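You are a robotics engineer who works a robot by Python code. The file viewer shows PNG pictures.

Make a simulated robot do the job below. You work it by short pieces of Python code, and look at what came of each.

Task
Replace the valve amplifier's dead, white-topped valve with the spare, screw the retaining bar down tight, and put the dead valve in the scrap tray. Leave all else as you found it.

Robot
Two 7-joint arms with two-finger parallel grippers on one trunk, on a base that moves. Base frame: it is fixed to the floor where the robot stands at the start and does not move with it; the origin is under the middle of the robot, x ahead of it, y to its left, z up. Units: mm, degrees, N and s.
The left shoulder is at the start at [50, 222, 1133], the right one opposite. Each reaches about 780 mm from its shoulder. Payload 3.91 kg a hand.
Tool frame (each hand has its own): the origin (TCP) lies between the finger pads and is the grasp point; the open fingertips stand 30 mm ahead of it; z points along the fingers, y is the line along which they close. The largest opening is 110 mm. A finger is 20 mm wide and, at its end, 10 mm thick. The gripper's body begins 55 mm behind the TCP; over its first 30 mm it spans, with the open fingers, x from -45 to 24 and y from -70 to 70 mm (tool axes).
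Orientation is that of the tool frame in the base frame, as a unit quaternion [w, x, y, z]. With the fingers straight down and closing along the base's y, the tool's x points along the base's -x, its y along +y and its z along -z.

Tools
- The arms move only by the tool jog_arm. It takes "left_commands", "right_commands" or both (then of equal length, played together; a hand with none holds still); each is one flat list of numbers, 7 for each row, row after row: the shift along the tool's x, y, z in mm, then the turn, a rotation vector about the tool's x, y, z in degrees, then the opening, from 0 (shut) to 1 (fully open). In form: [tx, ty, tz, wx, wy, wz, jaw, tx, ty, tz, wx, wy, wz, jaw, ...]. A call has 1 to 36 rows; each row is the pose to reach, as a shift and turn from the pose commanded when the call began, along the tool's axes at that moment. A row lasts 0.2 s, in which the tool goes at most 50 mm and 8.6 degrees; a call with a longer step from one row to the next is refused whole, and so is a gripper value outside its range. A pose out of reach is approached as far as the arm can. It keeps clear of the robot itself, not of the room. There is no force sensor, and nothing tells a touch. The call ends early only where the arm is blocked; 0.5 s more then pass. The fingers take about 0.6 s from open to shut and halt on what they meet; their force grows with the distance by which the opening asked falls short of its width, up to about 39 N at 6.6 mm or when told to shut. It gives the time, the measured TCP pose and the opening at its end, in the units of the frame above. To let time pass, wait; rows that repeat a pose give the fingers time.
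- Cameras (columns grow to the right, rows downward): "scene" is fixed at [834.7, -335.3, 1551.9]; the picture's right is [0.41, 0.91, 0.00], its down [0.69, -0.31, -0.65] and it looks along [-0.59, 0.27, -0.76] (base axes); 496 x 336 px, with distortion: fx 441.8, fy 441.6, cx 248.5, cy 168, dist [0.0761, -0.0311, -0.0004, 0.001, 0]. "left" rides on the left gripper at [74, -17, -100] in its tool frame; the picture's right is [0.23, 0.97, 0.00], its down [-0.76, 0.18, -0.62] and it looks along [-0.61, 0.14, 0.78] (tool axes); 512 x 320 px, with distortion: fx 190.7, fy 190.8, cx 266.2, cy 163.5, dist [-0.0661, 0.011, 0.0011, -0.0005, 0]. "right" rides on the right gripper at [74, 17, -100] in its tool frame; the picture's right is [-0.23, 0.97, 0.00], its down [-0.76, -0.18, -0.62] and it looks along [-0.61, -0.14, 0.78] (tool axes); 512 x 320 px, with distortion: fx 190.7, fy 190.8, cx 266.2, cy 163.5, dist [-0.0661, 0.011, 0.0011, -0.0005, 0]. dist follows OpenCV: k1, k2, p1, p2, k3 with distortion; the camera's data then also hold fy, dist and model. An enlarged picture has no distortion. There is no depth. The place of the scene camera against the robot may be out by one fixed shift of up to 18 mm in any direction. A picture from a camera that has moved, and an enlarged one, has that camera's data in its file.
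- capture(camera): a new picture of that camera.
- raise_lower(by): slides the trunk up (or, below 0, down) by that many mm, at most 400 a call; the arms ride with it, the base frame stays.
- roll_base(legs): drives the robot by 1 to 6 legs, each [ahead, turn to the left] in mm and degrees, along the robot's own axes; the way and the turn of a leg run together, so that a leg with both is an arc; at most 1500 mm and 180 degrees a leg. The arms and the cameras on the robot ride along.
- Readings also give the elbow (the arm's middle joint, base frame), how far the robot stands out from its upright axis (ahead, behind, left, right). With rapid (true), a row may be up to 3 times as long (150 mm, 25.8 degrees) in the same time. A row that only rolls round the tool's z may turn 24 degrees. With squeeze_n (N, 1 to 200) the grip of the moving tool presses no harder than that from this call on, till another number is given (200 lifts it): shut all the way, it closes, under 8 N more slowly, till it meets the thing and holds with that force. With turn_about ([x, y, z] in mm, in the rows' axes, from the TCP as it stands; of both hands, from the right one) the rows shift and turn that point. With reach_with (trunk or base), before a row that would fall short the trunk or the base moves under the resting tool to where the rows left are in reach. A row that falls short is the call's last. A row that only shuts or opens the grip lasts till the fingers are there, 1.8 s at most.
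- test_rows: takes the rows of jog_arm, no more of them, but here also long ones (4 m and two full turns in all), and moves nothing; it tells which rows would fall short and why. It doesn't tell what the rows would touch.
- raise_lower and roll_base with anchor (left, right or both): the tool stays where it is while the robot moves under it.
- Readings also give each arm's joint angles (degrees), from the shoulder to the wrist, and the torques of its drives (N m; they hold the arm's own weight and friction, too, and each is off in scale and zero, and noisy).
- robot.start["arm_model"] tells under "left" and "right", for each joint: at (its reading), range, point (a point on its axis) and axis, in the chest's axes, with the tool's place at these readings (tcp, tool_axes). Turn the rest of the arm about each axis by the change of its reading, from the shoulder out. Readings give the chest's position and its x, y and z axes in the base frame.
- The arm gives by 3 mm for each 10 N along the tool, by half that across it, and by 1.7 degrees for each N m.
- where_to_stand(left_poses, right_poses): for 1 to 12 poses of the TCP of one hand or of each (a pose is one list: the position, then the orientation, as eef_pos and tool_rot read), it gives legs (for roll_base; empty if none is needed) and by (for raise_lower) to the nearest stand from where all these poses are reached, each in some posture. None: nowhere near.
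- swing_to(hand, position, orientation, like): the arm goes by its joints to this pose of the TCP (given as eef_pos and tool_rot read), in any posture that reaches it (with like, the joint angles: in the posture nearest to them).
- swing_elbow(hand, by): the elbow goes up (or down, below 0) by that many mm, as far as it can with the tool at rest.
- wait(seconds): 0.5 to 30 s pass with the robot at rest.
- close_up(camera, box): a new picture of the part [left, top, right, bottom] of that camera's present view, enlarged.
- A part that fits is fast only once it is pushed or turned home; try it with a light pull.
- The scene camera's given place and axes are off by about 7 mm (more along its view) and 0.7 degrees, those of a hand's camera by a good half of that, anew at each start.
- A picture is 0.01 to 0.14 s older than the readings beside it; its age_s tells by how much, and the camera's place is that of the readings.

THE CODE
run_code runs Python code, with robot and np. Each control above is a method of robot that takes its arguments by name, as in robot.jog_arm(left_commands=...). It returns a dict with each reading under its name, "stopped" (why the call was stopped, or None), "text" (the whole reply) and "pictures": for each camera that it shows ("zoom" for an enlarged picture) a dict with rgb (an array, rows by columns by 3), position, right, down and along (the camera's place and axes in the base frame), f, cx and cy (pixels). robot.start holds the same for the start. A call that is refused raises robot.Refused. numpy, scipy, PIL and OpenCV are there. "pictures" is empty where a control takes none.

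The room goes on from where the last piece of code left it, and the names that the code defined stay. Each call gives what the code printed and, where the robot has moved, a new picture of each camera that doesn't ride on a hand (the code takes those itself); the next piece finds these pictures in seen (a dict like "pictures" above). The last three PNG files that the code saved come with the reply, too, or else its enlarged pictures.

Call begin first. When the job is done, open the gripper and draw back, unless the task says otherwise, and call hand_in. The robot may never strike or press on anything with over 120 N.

Request:
begin()

```text
The code runs in /workdir/runs/start0.
clock: 0.0
left_eef_pos: [398.5, 61.8, 1128.0]
left_tool_rot: [0.0, -0.001, 1.0, 0.0]
left_opening: 110.1
left_joint angles: [113.3, 24.0, -84.0, 94.6, -67.1, 103.0, -105.5]
left_joint torques: [11.76, -1.04, 4.3, -2.39, -0.08, -0.12, 0.04]
left_elbow: [310.5, 326.2, 1244.2]
right_eef_pos: [288.2, -282.7, 1124.5]
right_tool_rot: [0.0, 0.0, 1.0, 0.0]
right_opening: 109.9
right_joint angles: [-3.9, 119.5, 32.3, 125.0, -50.5, 92.9, -134.3]
right_joint torques: [5.27, 7.11, 3.95, -3.72, 0.06, 0.05, -0.05]
right_elbow: [78.2, -476.7, 1286.2]
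trunk travel left (down, up): [-375.0, 107.0]
robot x, y, heading: [0.0, -0.4, -0.2]
stands out: [444.0, 293.0, 385.0, 550.0]
chest position: [-0.7, -0.3, 1133.1]
chest axes: [[1.0, 0.0, 0.0], [0.0, 1.0, 0.0], [0.0, 0.0, 1.0]]
at 0 s; pictures: scene
```

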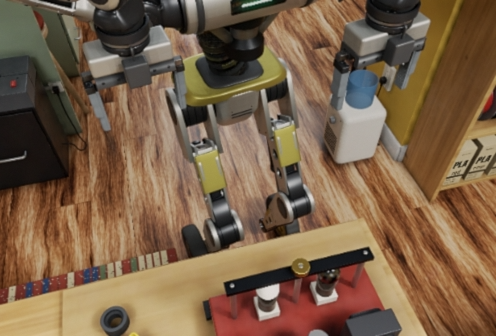

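```python
from PIL import Image
print(robot.start.keys())
for k,v in robot.start.items():
    if k!='pictures': print(k, v)
def save(p,name,scale=1):
    im=Image.fromarray(p['rgb'].astype(np.uint8))
    if scale!=1: im=im.resize((im.width*scale,im.height*scale),Image.LANCZOS)
    im.save(name)
r=robot.capture(camera='left'); pl=r['pictures']['left']; save(pl,'l.png',2)
r=robot.capture(camera='right'); pr=r['pictures']['right']; save(pr,'r.png',2)
r=robot.close_up(camera='scene',box=[190,220,400,336]); pz=r['pictures']['zoom']; save(pz,'z.png')
for p in (pl,pr,pz): print({k:v for k,v in p.items() if k!='rgb'}, p['rgb'].shape)
```

```text
dict_keys(['stopped', 'text', 'clock', 'left_eef_pos', 'left_tool_rot', 'left_opening', 'left_joint angles', 'left_joint torques', 'left_elbow', 'right_eef_pos', 'right_tool_rot', 'right_opening', 'right_joint angles', 'right_joint torques', 'right_elbow', 'trunk travel left (down, up)', 'robot x, y, heading', 'stands out', 'chest position', 'chest axes', 'pictures', 'arm_model'])
stopped None
text clock: 0.0
left_eef_pos: [398.5, 61.8, 1128.0]
left_tool_rot: [0.0, -0.001, 1.0, 0.0]
left_opening: 110.1
left_joint angles: [113.3, 24.0, -84.0, 94.6, -67.1, 103.0, -105.5]
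left_joint torques: [11.76, -1.04, 4.3, -2.39, -0.08, -0.12, 0.04]
left_elbow: [310.5, 326.2, 1244.2]
right_eef_pos: [288.2, -282.7, 1124.5]
right_tool_rot: [0.0, 0.0, 1.0, 0.0]
right_opening: 109.9
right_joint angles: [-3.9, 119.5, 32.3, 125.0, -50.5, 92.9, -134.3]
right_joint torques: [5.27, 7.11, 3.95, -3.72, 0.06, 0.05, -0.05]
right_elbow: [78.2, -476.7, 1286.2]
trunk travel left (down, up): [-375.0, 107.0]
robot x, y, heading: [0.0, -0.4, -0.2]
stands out: [444.0, 293.0, 385.0, 550.0]
chest position: [-0.7, -0.3, 1133.1]
chest axes: [[1.0, 0.0, 0.0], [0.0, 1.0, 0.0], [0.0, 0.0, 1.0]]
clock 0.0
left_eef_pos [398.5, 61.8, 1128.0]
left_tool_rot [0.0, -0.001, 1.0, 0.0]
left_opening 110.1
left_joint angles [113.3, 24.0, -84.0, 94.6, -67.1, 103.0, -105.5]
left_joint torques [11.76, -1.04, 4.3, -2.39, -0.08, -0.12, 0.04]
left_elbow [310.5, 326.2, 1244.2]
right_eef_pos [288.2, -282.7, 1124.5]
right_tool_rot [0.0, 0.0, 1.0, 0.0]
right_opening 109.9
right_joint angles [-3.9, 119.5, 32.3, 125.0, -50.5, 92.9, -134.3]
right_joint torques [5.27, 7.11, 3.95, -3.72, 0.06, 0.05, -0.05]
right_elbow [78.2, -476.7, 1286.2]
trunk travel left (down, up) [-375.0, 107.0]
robot x, y, heading [0.0, -0.4, -0.2]
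stands out [444.0, 293.0, 385.0, 550.0]
chest position [-0.7, -0.3, 1133.1]
chest axes [[1.0, 0.0, 0.0], [0.0, 1.0, 0.0], [0.0, 0.0, 1.0]]
arm_model {'left': {'at': [113.26, 23.98, -84.04, 94.61, -67.05, 102.98, -105.48], 'range': [[-66.0, 170.0], [-23.0, 147.0], [-147.0, 147.0], [2.0, 144.0], [-164.0, 164.0], [-115.0, 115.0], [-172.0, 172.0]], 'point': [[50.0, 157.8, 0.0], [50.0, 222.2, 0.0], [124.9, 258.5, 32.2], [306.4, 325.0, 112.5], [347.8, 245.1, 140.8], [399.1, 61.3, 185.0], [399.1, 61.3, 130.0]], 'axis': [[0.0, -1.0, 0.0], [-0.3949, 0.0, 0.9187], [-0.8395, -0.4063, -0.3608], [0.4316, -0.0949, -0.8971], [-0.2617, 0.9385, -0.2252], [0.9632, 0.2687, 0.0003], [-0.0004, 0.0005, 1.0]], 'slides': [False, False, False, False, False, False, False], 'tcp': [399.2, 61.3, -5.0], 'tool_axes': [[-1.0, -0.0019, -0.0004], [-0.0019, 1.0, -0.0005], [0.0004, -0.0005, -1.0]]}, 'right': {'at': [-3.92, 119.47, 32.25, 124.99, -50.55, 92.89, -134.31], 'range': [[-66.0, 170.0], [-23.0, 147.0], [-147.0, 147.0], [2.0, 144.0], [-164.0, 164.0], [-115.0, 115.0], [-172.0, 172.0]], 'point': [[50.0, -157.8, 0.0], [50.0, -222.2, 0.0], [53.0, -300.0, 43.8], [77.5, -476.1, 154.2], [152.4, -421.5, 171.6], [289.1, -281.6, 181.6], [289.2, -281.6, 126.6]], 'axis': [[0.0, -1.0, 0.0], [-0.9977, 0.0, 0.0684], [0.0336, -0.8706, 0.4908], [-0.482, 0.4161, 0.771], [0.698, 0.7143, 0.051], [-0.7152, 0.6989, -0.0001], [0.0005, 0.0003, -1.0]], 'slides': [False, False, False, False, False, False, False], 'tcp': [289.2, -281.6, -8.4], 'tool_axes': [[-1.0, 0.0005, -0.0005], [0.0005, 1.0, 0.0003], [0.0005, 0.0003, -1.0]]}}
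{'position': array([ 325.9,   43.5, 1228.5]), 'right': array([-2.301e-01,  9.731e-01,  4.000e-04]), 'down': array([0.7602, 0.1795, 0.6244]), 'along': array([ 0.6076,  0.144 , -0.7811]), 'f': 190.7, 'cx': 266.2, 'cy': 163.5, 'fy': 190.8, 'dist': array([-0.0661,  0.011 ,  0.0011, -0.0005,  0.    ]), 'model': 'radial', 'age_s': 0.133} (320, 512, 3)
{'position': array([ 215.5, -263.9, 1224.6]), 'right': array([2.258e-01, 9.742e-01, 3.000e-04]), 'down': array([ 0.761 , -0.1765,  0.6243]), 'along': array([ 0.6082, -0.1407, -0.7812]), 'f': 190.7, 'cx': 266.2, 'cy': 163.5, 'fy': 190.8, 'dist': array([-0.0661,  0.011 ,  0.0011, -0.0005,  0.    ]), 'model': 'radial', 'age_s': 0.118} (320, 512, 3)
{'position': array([ 834.7, -335.3, 1551.9]), 'right': array([0.411 , 0.9116, 0.    ]), 'down': array([ 0.6933, -0.3126, -0.6494]), 'along': array([-0.592 ,  0.2669, -0.7605]), 'f': 1051.9, 'cx': 138.8, 'cy': -67.6, 'age_s': 0.122} (331, 496, 3)
at 0 s; pictures: l.png, r.png, z.png
```

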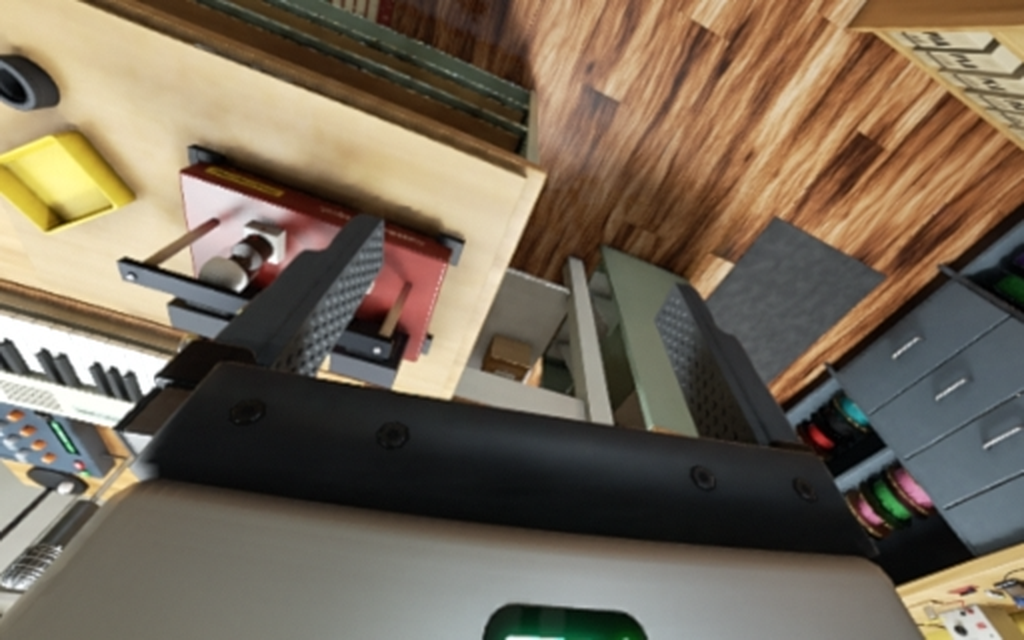

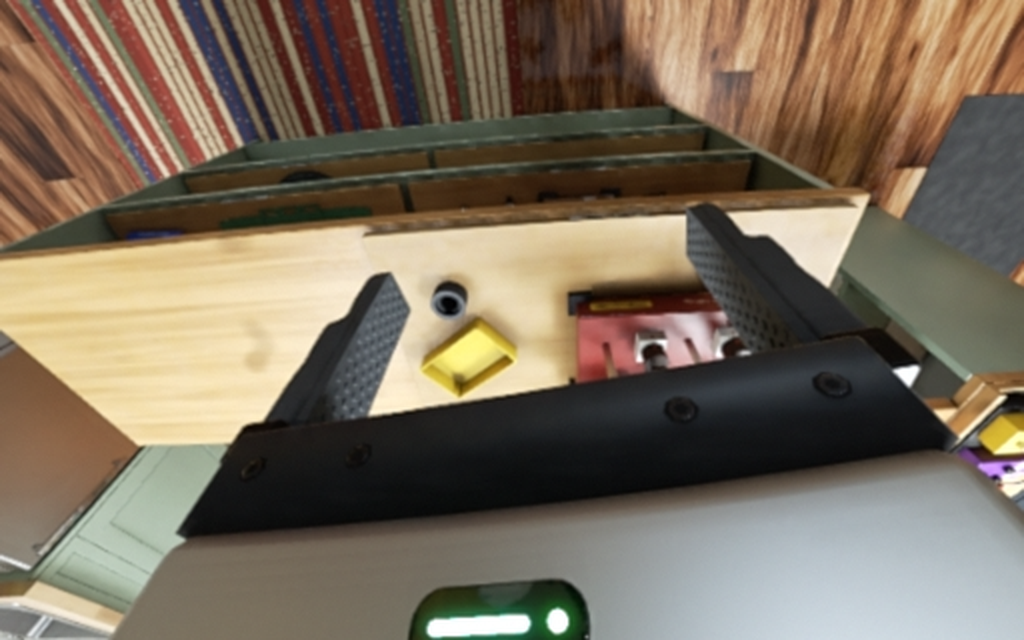

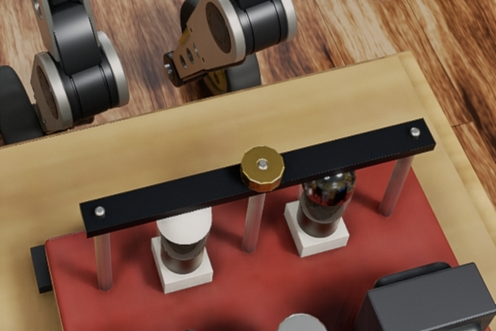

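```python
import cv2
from scipy.spatial.transform import Rotation as Rot
np.set_printoptions(precision=1,suppress=True)
def ray(p,u,v):
    fx=p['f']; fy=p.get('fy',fx)
    K=np.array([[fx,0,p['cx']],[0,fy,p['cy']],[0,0,1.]])
    if p.get('dist') is not None:
        x,y=cv2.undistortPointsIter(np.array([[[u,v]]],float),K,np.array(p['dist'],float),None,None,(cv2.TERM_CRITERIA_COUNT|cv2.TERM_CRITERIA_EPS,100,1e-9))[0,0]
    else: x,y=(u-p['cx'])/fx,(v-p['cy'])/fy
    d=x*np.array(p['right'])+y*np.array(p['down'])+np.array(p['along'])
    return np.array(p['position'],float), d/np.linalg.norm(d)
def proj(p,P):
    P=np.atleast_2d(np.array(P,float))-p['position']
    c=np.stack([P@p['right'],P@p['down'],P@p['along']],1)
    fx=p['f']; fy=p.get('fy',fx)
    K=np.array([[fx,0,p['cx']],[0,fy,p['cy']],[0,0,1.]])
    d=np.array(p['dist'],float) if p.get('dist') is not None else np.zeros(5)
    return cv2.projectPoints(c,np.zeros(3),np.zeros(3),K,d)[0][:,0]
def onz(p,u,v,z):
    o,d=ray(p,u,v); return o+d*(z-o[2])/d[2]
def tri(*obs):
    A=np.zeros((3,3));b=np.zeros(3);rs=[]
    for p,u,v in obs:
        o,d=ray(p,u,v);M=np.eye(3)-np.outer(d,d);A+=M;b+=M@o;rs.append((o,M))
    X=np.linalg.solve(A,b)
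    return X,np.array([np.linalg.norm(M@(X-o)) for o,M in rs])
ps=robot.start['pictures']['scene']
print({k:v for k,v in ps.items() if k!='rgb'})
print('left post top',tri((pl,129/2,275/2),(pz,100,211)))
print('right post top',tri((pl,377/2,350/2),(pz,415,131)))
print('ring',tri((pr,449/2,299/2),(ps,114,319)))
z1=robot.close_up(camera='left',box=[60,50,260,200])['pictures']['zoom']; save(z1,'a.png',2)
z2=robot.close_up(camera='right',box=[190,115,390,215])['pictures']['zoom']; save(z2,'b.png',2)
z3=robot.close_up(camera='scene',box=[60,256,260,336])['pictures']['zoom']; save(z3,'c.png',2)
```

```text
{'position': array([ 834.7, -335.3, 1551.9]), 'right': array([0.4, 0.9, 0. ]), 'down': array([ 0.7, -0.3, -0.6]), 'along': array([-0.6,  0.3, -0.8]), 'f': 441.8, 'cx': 248.5, 'cy': 168.0, 'fy': 441.6, 'dist': array([ 0.1, -0. , -0. ,  0. ,  0. ]), 'model': 'radial', 'age_s': 0.122}
left post top (array([ 560.1, -246.6,  963.4]), array([9.4, 9.4]))
right post top (array([597.1, -41. , 962.4]), array([4.5, 4.5]))
ring (array([ 467.7, -427.4,  810.7]), array([7.1, 7.1]))
at 0 s; pictures: a.png, b.png, c.png
```

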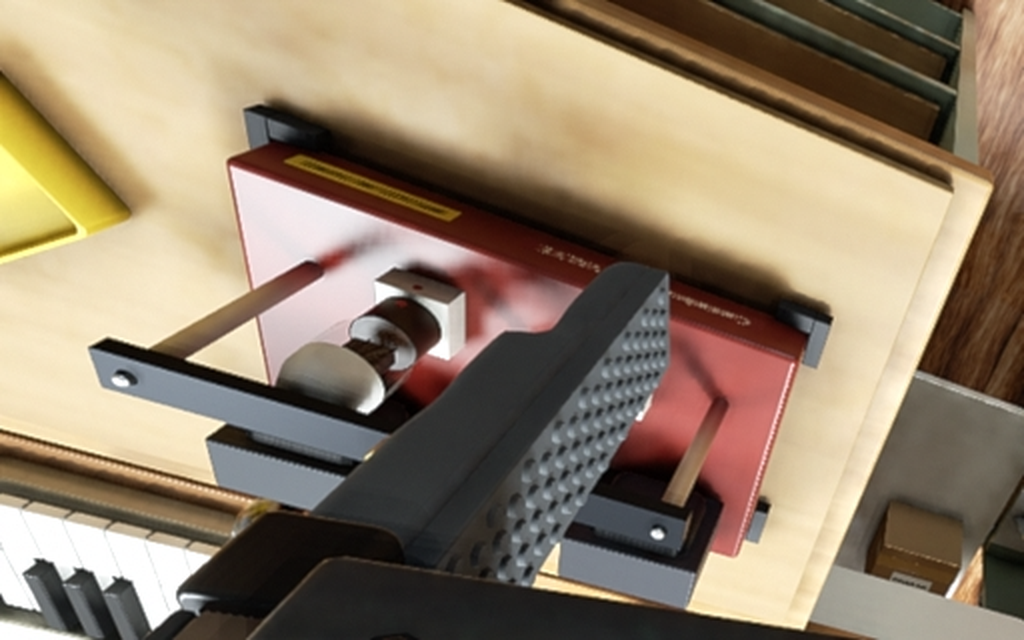

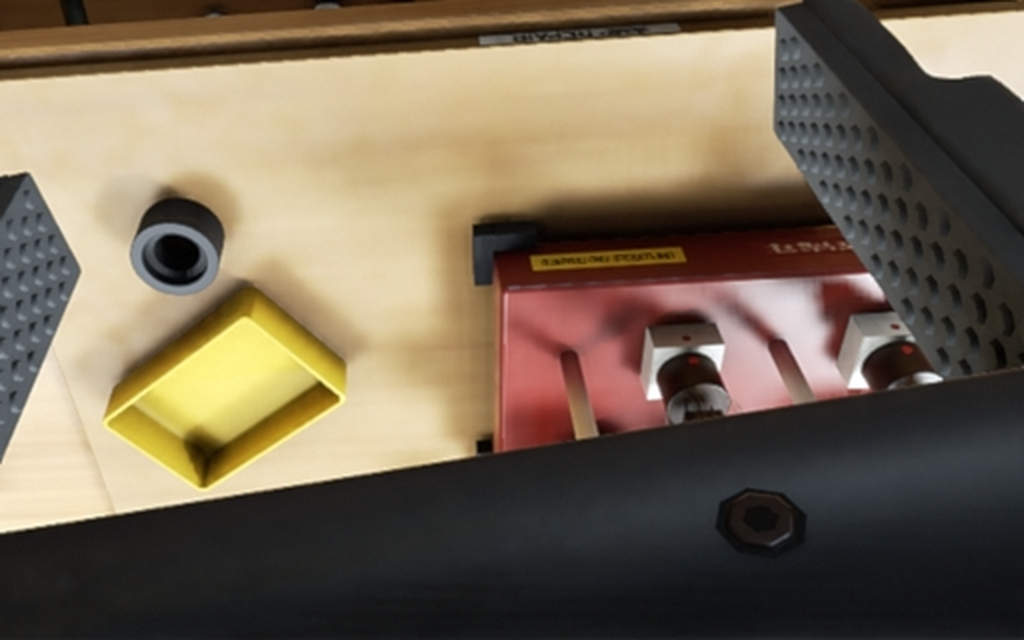

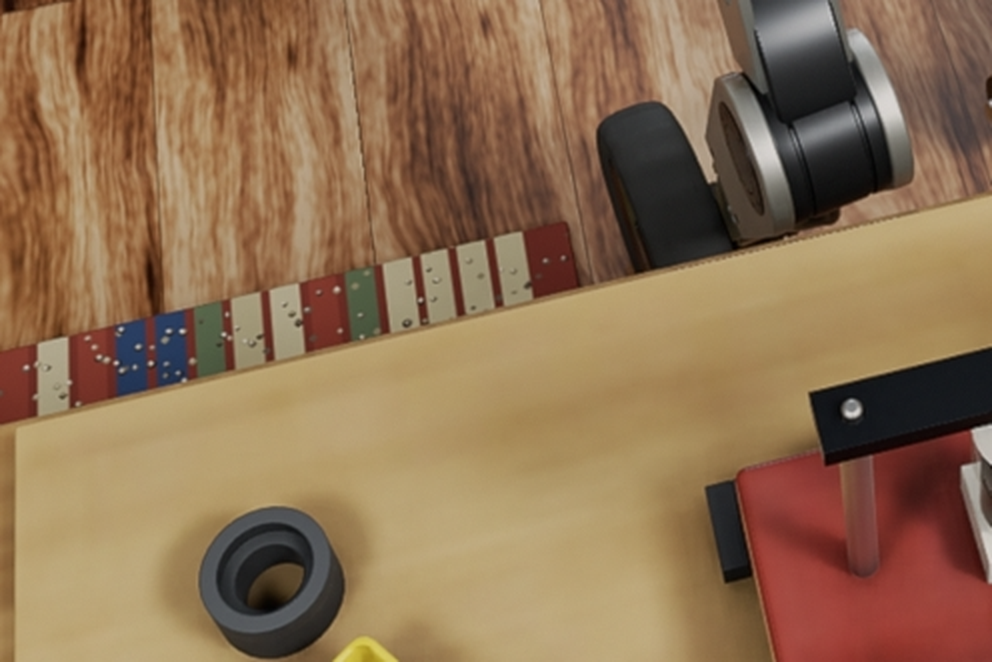

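```python
S={}
def upd(r):
    for k in r:
        if k not in('pictures','text'): S[k]=r[k]
    return r
upd(robot.start)
def q2R(q): return Rot.from_quat([q[1],q[2],q[3],q[0]]).as_matrix()
def R2q(R):
    x,y,z,w=Rot.from_matrix(R).as_quat(); return [w,x,y,z]
def pose(h): return np.array(S[h+'_eef_pos'],float), q2R(S[h+'_tool_rot'])
R0=np.diag([-1.,1,-1])
def Rz(a): return Rot.from_euler('z',a,degrees=True).as_matrix()
def Ry(a): return Rot.from_euler('y',a,degrees=True).as_matrix()
def Rx(a): return Rot.from_euler('x',a,degrees=True).as_matrix()
def ori(yaw=0,tilt=0,roll=0):
    # tilt>0: fingers lean forward (towards heading yaw)
    return Rz(yaw)@Ry(-tilt)@R0@Rz(roll)
JAW={'left':1.0,'right':1.0}
CMD={h:pose(h) for h in('left','right')}
def mkrows(h,wps,step=40,astep=8,base=None):
    p0,Rr0=base if base is not None else CMD[h]
    rows=[];pp,Rp=p0,Rr0;j=JAW[h]
    for w in wps:
        p=np.array(w[0],float) if w[0] is not None else pp
        R=w[1] if len(w)>1 and w[1] is not None else Rp
        if len(w)>2 and w[2] is not None: j=w[2]
        rv=Rot.from_matrix(Rp.T@R).as_rotvec()
        n=max(1,int(np.ceil(np.linalg.norm(p-pp)/step-1e-6)),int(np.ceil(np.degrees(np.linalg.norm(rv))/astep-1e-6)))
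        for i in range(1,n+1):
            pi=pp+(p-pp)*i/n; Ri=Rp@Rot.from_rotvec(rv*i/n).as_matrix()
            rows.append(list(Rr0.T@(pi-p0))+list(np.degrees(Rot.from_matrix(Rr0.T@Ri).as_rotvec()))+[j])
        pp,Rp=p,R
    return rows,(pp,Rp),j
def show(h):
    p,R=pose(h); pc,Rc=CMD[h]
    print(h,'pos',p,'err',p-pc,'rot err',np.round(np.degrees(Rot.from_matrix(R@Rc.T).as_rotvec()),2).tolist(),'open',S[h+'_opening'],'t',S['clock'])
def go(h,*wps,step=40,astep=8,quiet=False,**kw):
    rows,end,j=mkrows(h,wps,step,astep)
    assert len(rows)<=36,len(rows)
    r=upd(robot.jog_arm(**{h+'_commands':[float(x) for x in np.ravel(rows)]},**kw))
    JAW[h]=j; CMD[h]=end
    if not quiet: show(h)
    if r['stopped'] or np.linalg.norm(pose(h)[0]-end[0])>8:
        print('!!',r['stopped'],r['text']); CMD[h]=pose(h)
    return r
def test(h,*wps):
    rows,end,j=mkrows(h,wps,100,25)
    r=robot.test_rows(**{h+'_commands':[float(x) for x in np.ravel(rows)]}); print(r['text']); return r
def cap(h,name=None,scale=2):
    p=robot.capture(camera=h)['pictures'][h]
    if name: save(p,name,scale)
    return p
def zoom(h,box,name=None,scale=2):
    p=robot.close_up(camera=h,box=[float(b) for b in box])['pictures']['zoom']
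    if name: save(p,name,scale)
    return p
r=go('right',([350,-330,1150],ori(0,30)))
print(r['text'])
go('left',([400,0,1150],ori(0,30)))
pl2=cap('left','l.png'); pr2=cap('right','r.png')
```

```text
right pos [ 350.2 -330.3 1151.3] err [ 0.2 -0.3  1.3] rot err [-0.14, -0.02, 0.08] open 109.9 t 1.3
clock: 1.3
left_eef_pos: [398.5, 61.8, 1128.0]
left_tool_rot: [0.0, -0.001, 1.0, -0.001]
left_opening: 110.1
left_joint angles: [113.3, 24.0, -84.0, 94.6, -67.0, 103.0, -105.5]
left_joint torques: [11.73, -1.25, 4.33, -2.44, -0.1, -0.1, 0.01]
left_elbow: [310.5, 326.2, 1244.2]
right_eef_pos: [350.2, -330.3, 1151.3]
right_tool_rot: [0.259, -0.001, 0.966, -0.001]
right_opening: 109.9
right_joint angles: [7.8, 102.5, 29.0, 127.6, -77.0, 87.8, -137.4]
right_joint torques: [4.95, 8.5, 4.47, -2.87, -0.35, -0.25, 0.0]
right_elbow: [56.6, -513.2, 1206.9]
right joints allow a turn about the tool's z of: [330.0, -30.0]
trunk travel left (down, up): [-375.0, 107.0]
robot x, y, heading: [0.0, -0.4, -0.2]
stands out: [444.0, 293.0, 385.0, 580.0]
chest position: [-0.7, -0.2, 1133.1]
chest axes: [[1.0, 0.0, 0.0], [0.0, 1.0, -0.0001], [0.0, 0.0001, 1.0]]
left pos [ 401.4   -1.4 1148.8] err [ 1.4 -1.4 -1.2] rot err [-0.08, 0.09, -0.14] open 110.1 t 2.6
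at 3 s; pictures: scene, l.png, r.png
```

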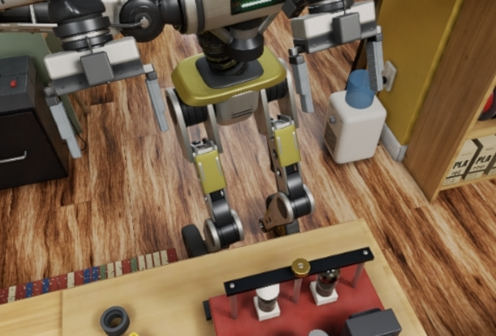

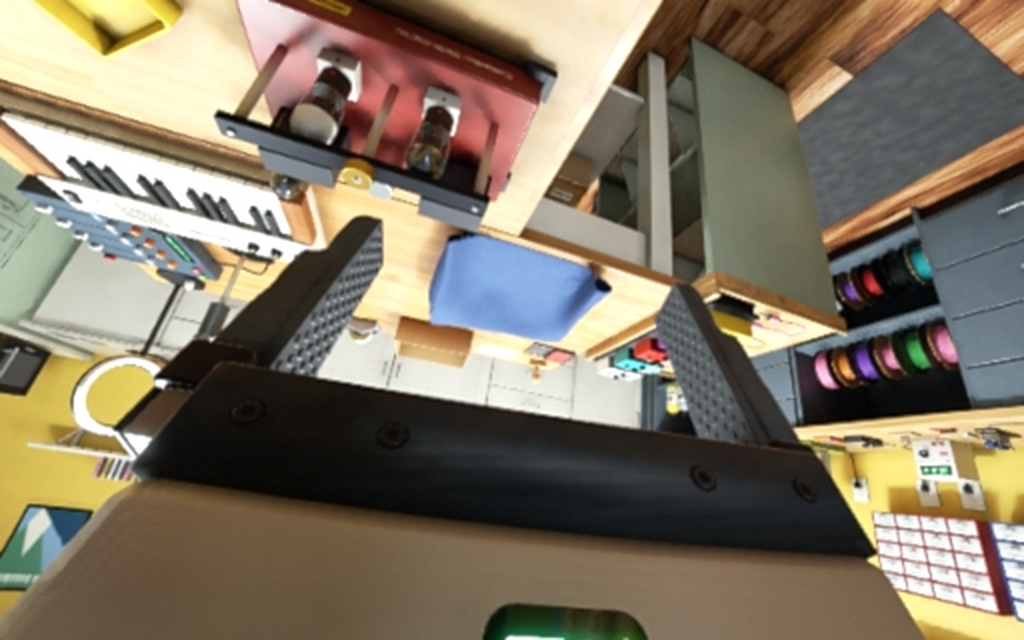

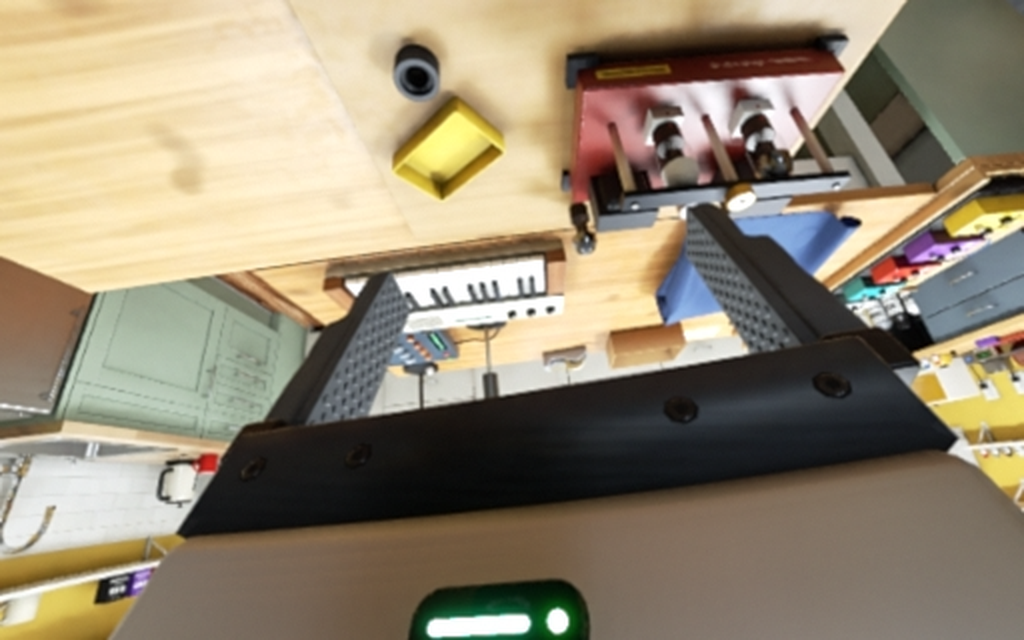

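```python
def savef(p,name,scale=2):
    im=Image.fromarray(p['rgb'].astype(np.uint8)); im=im.resize((im.width*scale,im.height*scale),Image.LANCZOS); im.save(name)
za=zoom('right',[270,10,430,130],'a.png'); zb=zoom('right',[250,80,335,135],'b.png'); zc=zoom('left',[100,0,280,120],'c.png')
print(za['rgb'].shape,zb['rgb'].shape)
print(tri((pr2,585/2,241/2),(pl2,289/2,187/2)))
```

```text
(320, 512, 3) (320, 512, 3)
(array([ 724.5, -293. ,  885.3]), array([1.6, 1.6]))
at 3 s; pictures: a.png, b.png, c.png
```

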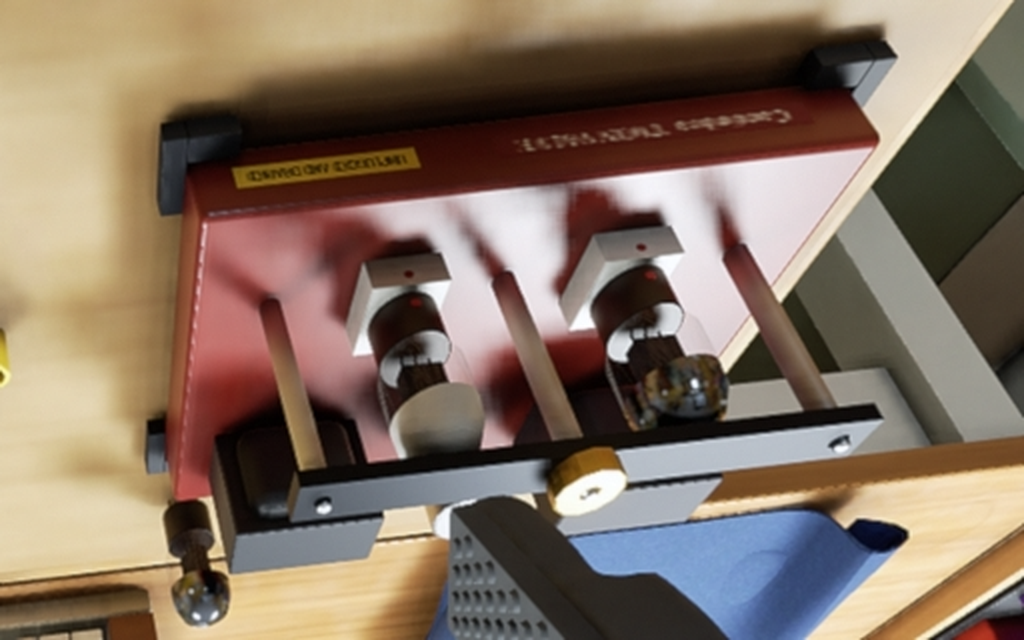

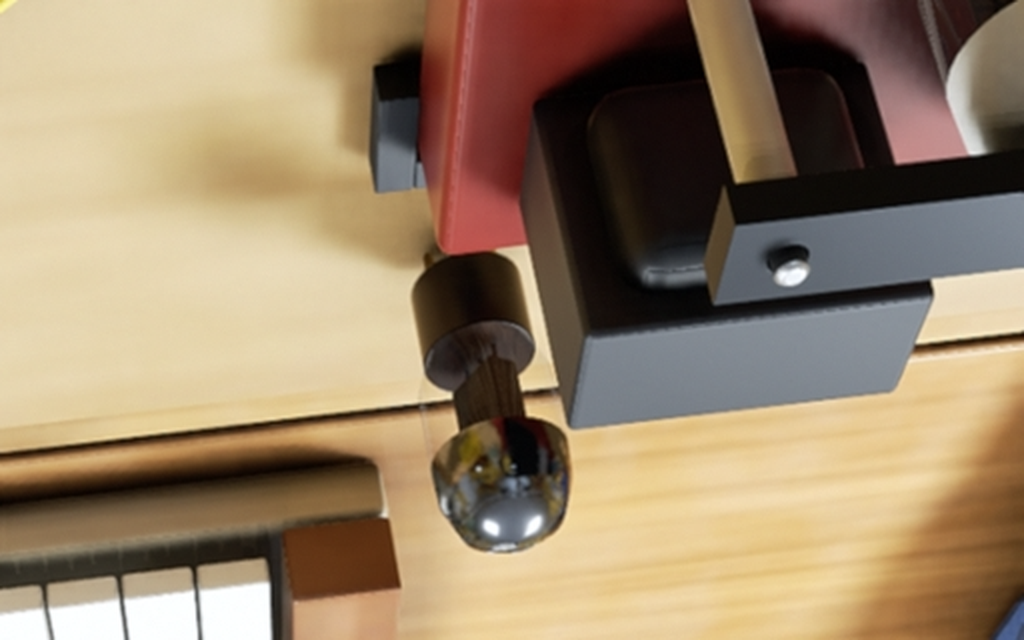

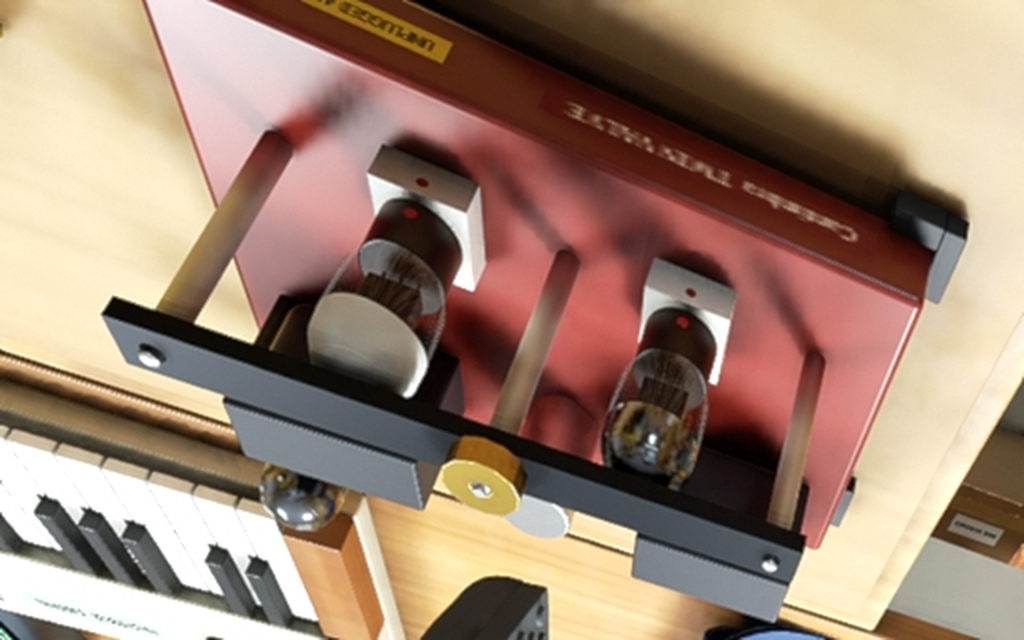

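```python
def T(*obs):
    return tri(*[(p,(u+0.5)/2-0.5,(v+0.5)/2-0.5) for p,u,v in obs])
for n,a,b in [('pin1',(322,507),(148,357)),('nut',(590,492),(480,489)),('pin2',(841,443),(770,564)),('sd1',(408,273),(422,182)),('sd2',(641,246),(691,292)),('vd1',(413,302),(410,212)),('vd2',(651,274),(683,322)),('barc1',(299,487),(101,314)),('barc2',(291,521),(130,364)),('barc3',(883,420),(803,548)),('chassis',(877,145),(920,305))]:
    print(n,T((za,*a),(zc,*b)))
print('ring',T((pr2,416,77),(z2,176,255)))
print('tray', T((pr2,392,168),(z2,105,419)),T((pr2,441,198),(z2,203,488)),T((pr2,503,149),(z2,345,395)))
```

```text
pin1 (array([ 550.1, -247. ,  968.7]), array([0.1, 0.1]))
nut (array([ 566.2, -143.2,  977.9]), array([0.7, 0.7]))
pin2 (array([583.1, -39.9, 968.8]), array([1.2, 1.2]))
sd1 (array([ 542.7, -189.8,  866.5]), array([0.1, 0.1]))
sd2 (array([558.7, -91. , 866.6]), array([0.4, 0.4]))
vd1 (array([ 545.3, -190.7,  880.1]), array([0., 0.]))
vd2 (array([560.5, -91.1, 881.4]), array([0.5, 0.5]))
barc1 (array([ 538.9, -255.8,  965.8]), array([0.1, 0.1]))
barc2 (array([ 559. , -258.5,  965.6]), array([0.1, 0.1]))
barc3 (array([574.5, -28.3, 966.5]), array([0.2, 0.2]))
chassis (array([548.7,   0.2, 853.9]), array([0.1, 0.1]))
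ring (array([ 466. , -433.5,  821.5]), array([1., 1.]))
tray (array([ 561. , -512.5,  828.7]), array([1.9, 1.9])) (array([ 642.2, -483. ,  818.1]), array([1.9, 1.9])) (array([ 593.7, -377. ,  807.7]), array([1.5, 1.5]))
at 3 s; pictures: none, as the robot has not moved
```

```python
for uv in [(65,290),(360,220),(200,257),(420,335)]: print('scene edge',onz(ps,*uv,797))
for uv in [(365,233),(690,212),(866,195),(10,258)]: print('right edge',onz(pr,uv[0]/2,uv[1]/2,797))
print('corner',T((pr,866,195),(pl,543,173)))
print('foot',T((za,897,55),(zc,968,224)),T((za,164,122),(z1,245,107)))
YAW=-9.05
def P7(p,R): return [float(x) for x in list(p)+R2q(R)]
r=robot.where_to_stand(right_poses=[P7([724,-293,860],ori(0)),P7([724,-293,1000],ori(0)),P7([558,-193,935],ori(YAW,0,90)),P7([575,-445,850],ori(0)),P7([466,-433,880],ori(0))],left_poses=[P7([566,-143,985],ori(YAW))])
print(r['text'])
```

```text
scene edge [ 374.4 -489.3  797. ]
scene edge [466.7  78.8 797. ]
scene edge [ 413.  -246.9  797. ]
scene edge [700.2  39.9 797. ]
right edge [ 359.8 -506.   797. ]
right edge [ 421.8 -121.6  797. ]
right edge [443.   86.5 797. ]
right edge [  269.  -1005.7   797. ]
corner (array([443.9,  84.2, 798.4]), array([2.3, 2.3]))
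foot (array([534.7,  13.3, 821.9]), array([1.8, 1.8])) (array([ 486.7, -282.3,  821.4]), array([2.8, 2.8]))
legs: [[0.0, -63.4], [167.7, 0.0], [0.0, 78.4]]
by: 0.0
at 3 s; pictures: scene
```

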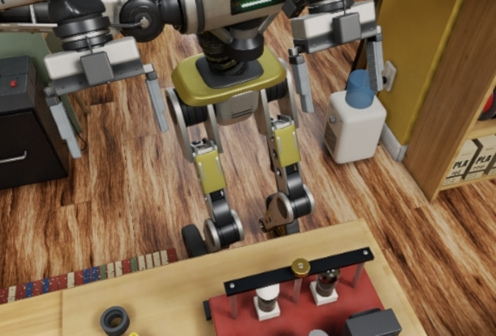

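```python
def ony(p,u,v,y):
    o,d=ray(p,u,v); return o+d*(y-o[1])/d[1]
print('pelvis front',ony(ps,240,92,0),ony(ps,238,120,0))
print('wheels',onz(ps,200,240,100),onz(ps,280,222,100))
for uv in [(205,150),(212,190),(228,232)]: print('right leg',ony(ps,*uv,-110))
for uv in [(283,130),(287,165),(297,205)]: print('left leg',ony(ps,*uv,110))
zoom('scene',[150,30,350,260],'a.png')
```

```text
pelvis front [ 39.2   0.  833.8] [ 21.6   0.  723.2]
wheels [ -44.1 -140.5  100. ] [  8.1 172.3 100. ]
right leg [  51.  -110.   681.1]
right leg [  77.8 -110.   537.3]
right leg [ 193.3 -110.   478.8]
left leg [ 78.6 110.  691.8]
left leg [117.8 110.  585.5]
left leg [195.5 110.  486.7]
at 3 s; pictures: a.png
```

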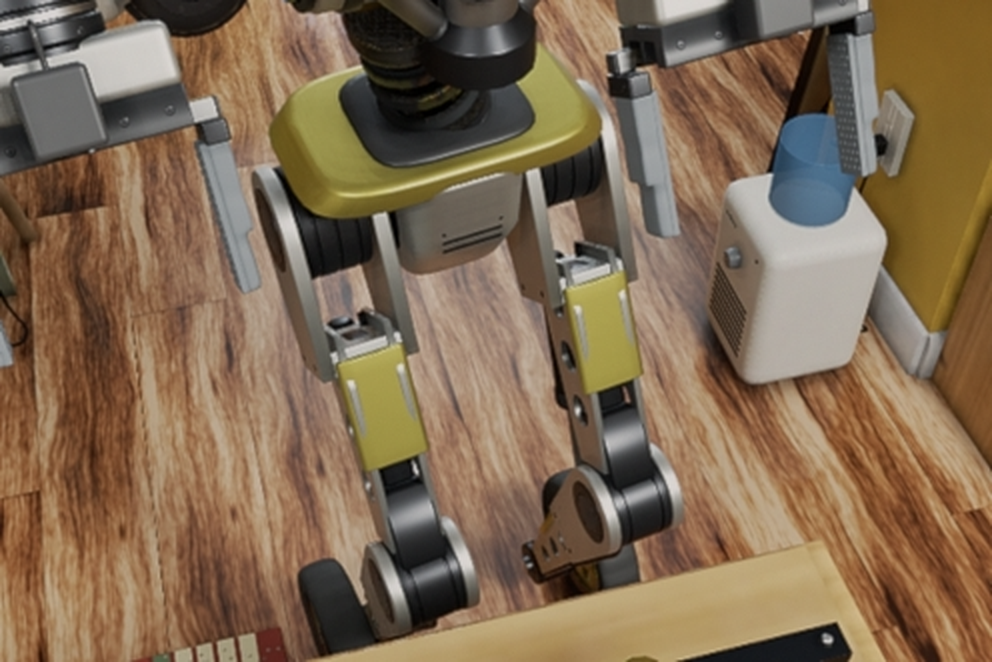

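```python
go('right',([330,-260,1150],ori(0,-25)))
k1=cap('right','a.png')
k1s=zoom('scene',[150,150,350,260],'b.png')
```

```text
right pos [ 329.5 -257.4 1148.4] err [-0.5  2.6 -1.6] rot err [0.14, -0.04, 0.09] open 109.9 t 4.5
at 4 s; pictures: scene, a.png, b.png
```

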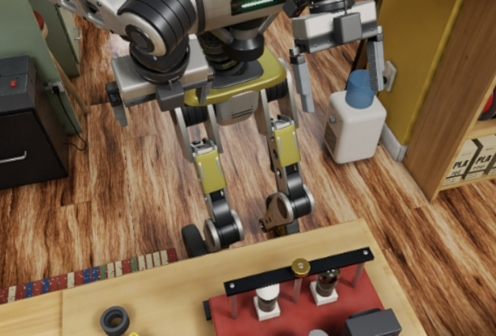

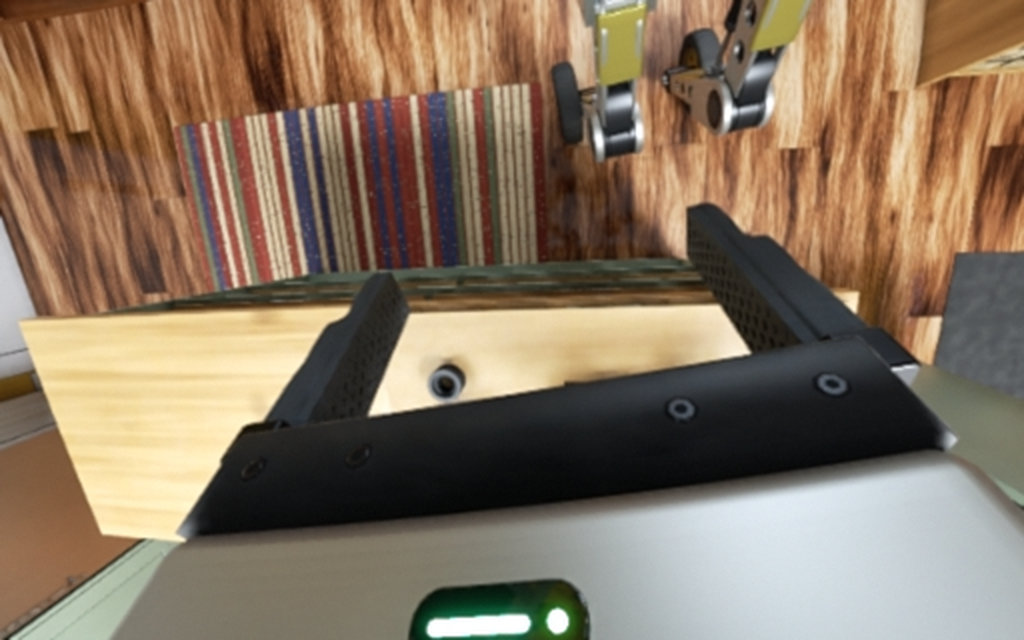

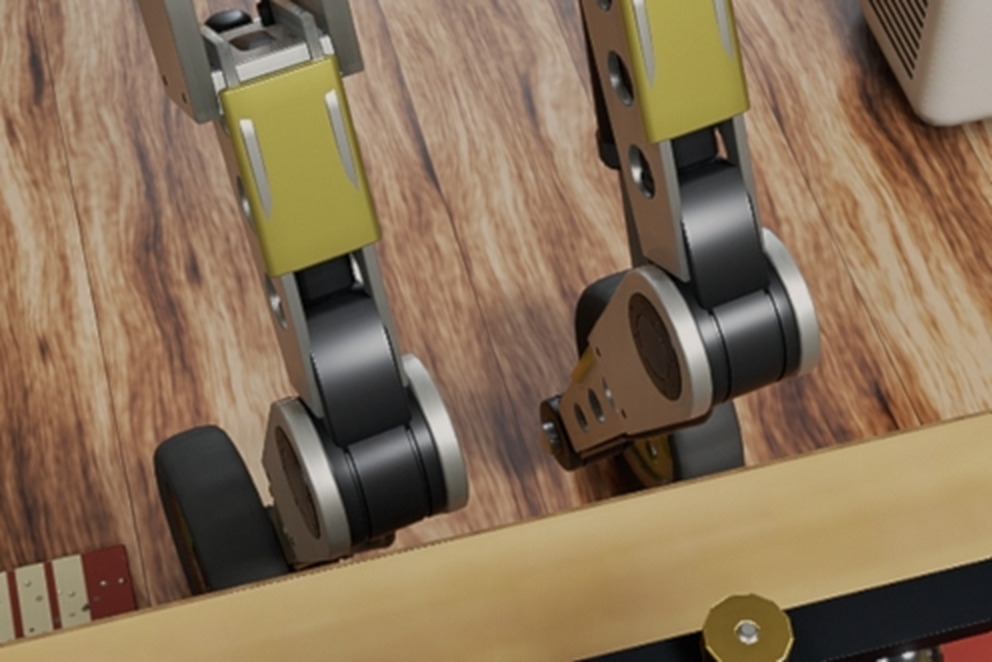

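```python
print('knee L hub',T((k1,716,109),(k1s,655,342)))
print('knee R front',T((k1,620,155),(k1s,405,510)))
for uv in [(550,262),(680,258),(400,268)]: print(onz(k1,uv[0]/2,uv[1]/2,0))
for uv in [(550,292),(690,290)]: print(onz(k1,uv[0]/2,uv[1]/2,780))
```

```text
knee L hub (array([117.2, 108.7, 378.5]), array([2.2, 2.2]))
knee R front (array([167.9, -96.4, 380.1]), array([4.8, 4.8]))
[ 390.4 -318.1    0. ]
[459.4  96.6   0. ]
[ 305.3 -830.3    0. ]
[ 376.3 -277.6  780. ]
[ 407.4 -102.5  780. ]
at 4 s; pictures: none, as the robot has not moved
```

```python
go('right',([330,-330,1150],ori(0,0)))
go('left',([340,30,1150],ori(0,0)))
r=upd(robot.roll_base(legs=[[140,0]])); print(r['text'])
CMD={h:pose(h) for h in('left','right')}
pl3=cap('left','l.png'); pr3=cap('right','r.png')
```

```text
right pos [ 331.6 -329.9 1150.5] err [1.6 0.1 0.5] rot err [0.34, 0.11, 0.11] open 109.9 t 5.8
left pos [ 340.    29.8 1151. ] err [ 0.  -0.2  1. ] rot err [-0.34, 0.0, -0.11] open 110.1 t 7.1
clock: 8.7
left_eef_pos: [481.5, 30.4, 1150.1]
left_tool_rot: [-0.001, 0.0, 1.0, -0.002]
left_opening: 110.1
left_joint angles: [117.8, 20.3, -80.9, 100.3, -60.3, 102.3, -94.7]
left_joint torques: [10.45, -0.43, 4.14, -3.02, -0.1, -0.13, 0.02]
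left_elbow: [440.7, 304.9, 1266.6]
right_eef_pos: [472.5, -328.7, 1149.5]
right_tool_rot: [-0.001, -0.001, 1.0, 0.003]
right_opening: 109.9
right_joint angles: [-7.9, 119.6, 32.3, 110.7, -53.9, 98.5, -145.9]
right_joint torques: [6.3, 7.62, 4.47, -3.44, 0.08, 0.05, -0.07]
right_elbow: [230.5, -476.9, 1284.9]
trunk travel left (down, up): [-374.0, 108.0]
robot x, y, heading: [141.6, 0.8, 0.1]
stands out: [386.0, 293.0, 364.0, 549.0]
chest position: [139.8, -0.9, 1132.3]
chest axes: [[1.0, 0.0024, -0.0004], [-0.0024, 1.0, 0.0], [0.0004, 0.0, 1.0]]
at 9 s; pictures: scene, l.png, r.png
```

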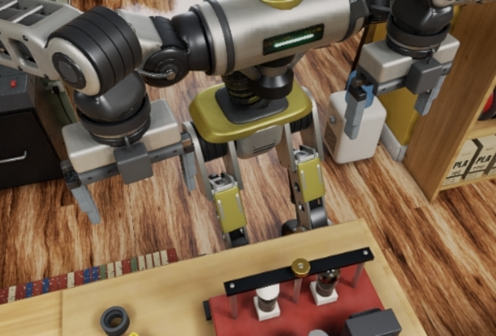

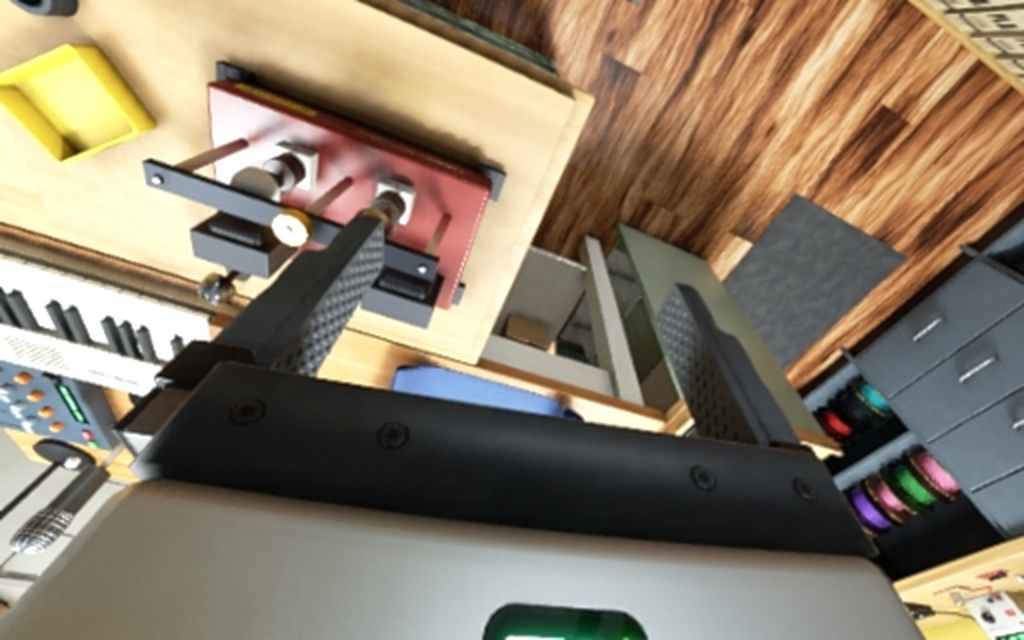

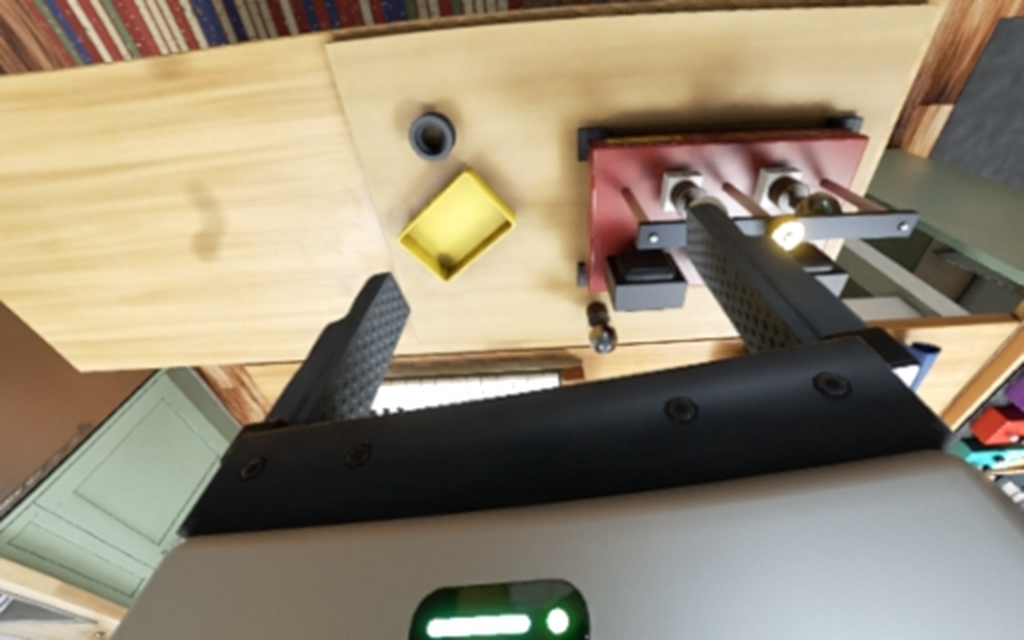

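```python
go('left',([450,200,1150],ori(0,0)))
V={}
def look(h,key,P,half=60,name=None):
    full=cap(h)
    u,v=proj(full,P)[0]
    hw=half; hh=half*0.625
    u=np.clip(u,hw,512-hw); v=np.clip(v,hh,320-hh)
    z=zoom(h,[u-hw,v-hh,u+hw,v+hh],name)
    z['tool']=pose(h); z['hand']=h; full['tool']=pose(h); full['hand']=h
    V[key]=z; V[key+'_full']=full
    return z
C=np.array([566,-143,930.])
r=go('right',([545,-150,1080],ori(YAW,0,0)))
print([l for l in r['text'].split('\n') if 'allow' in l or 'right_joint a' in l])
look('right','r0',C,120,'a.png')
r=go('right',([566,-163,1080],ori(YAW,0,90)))
print([l for l in r['text'].split('\n') if 'allow' in l or 'right_joint a' in l])
look('right','r90',C,120,'b.png')
r=go('right',([580,-150,1080],ori(YAW,0,180)))
print([l for l in r['text'].split('\n') if 'allow' in l or 'right_joint a' in l])
look('right','r180',C,120,'c.png')
```

```text
left pos [ 449.2  200.9 1151.4] err [-0.8  0.9  1.4] rot err [-0.34, -0.11, -0.11] open 110.1 t 10.2
right pos [ 544.9 -147.3 1082.2] err [-0.1  2.7  2.2] rot err [-0.32, 0.26, 0.1] open 109.9 t 11.8
['right_joint angles: [-42.8, 145.8, 57.2, 104.9, -53.9, 80.2, -114.9]', "right joints allow a turn about the tool's z of: [280.0, -60.0]"]
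right pos [ 567.3 -163.  1082. ] err [1.3 0.  2. ] rot err [0.0, 0.0, -0.03] open 109.9 t 14.6
['right_joint angles: [-44.3, 145.2, 55.9, 100.7, -54.9, 80.6, -29.1]', "right joints allow a turn about the tool's z of: [200.0, -150.0]"]
right pos [ 580.3 -150.4 1079.2] err [ 0.3 -0.4 -0.8] rot err [-0.23, 0.02, -0.01] open 109.9 t 17.5
['right_joint angles: [-49.8, 146.8, 61.5, 96.7, -57.7, 83.4, 62.2]', "right joints allow a turn about the tool's z of: [110.0, -240.0]"]
at 17 s; pictures: scene, a.png, b.png, c.png
```

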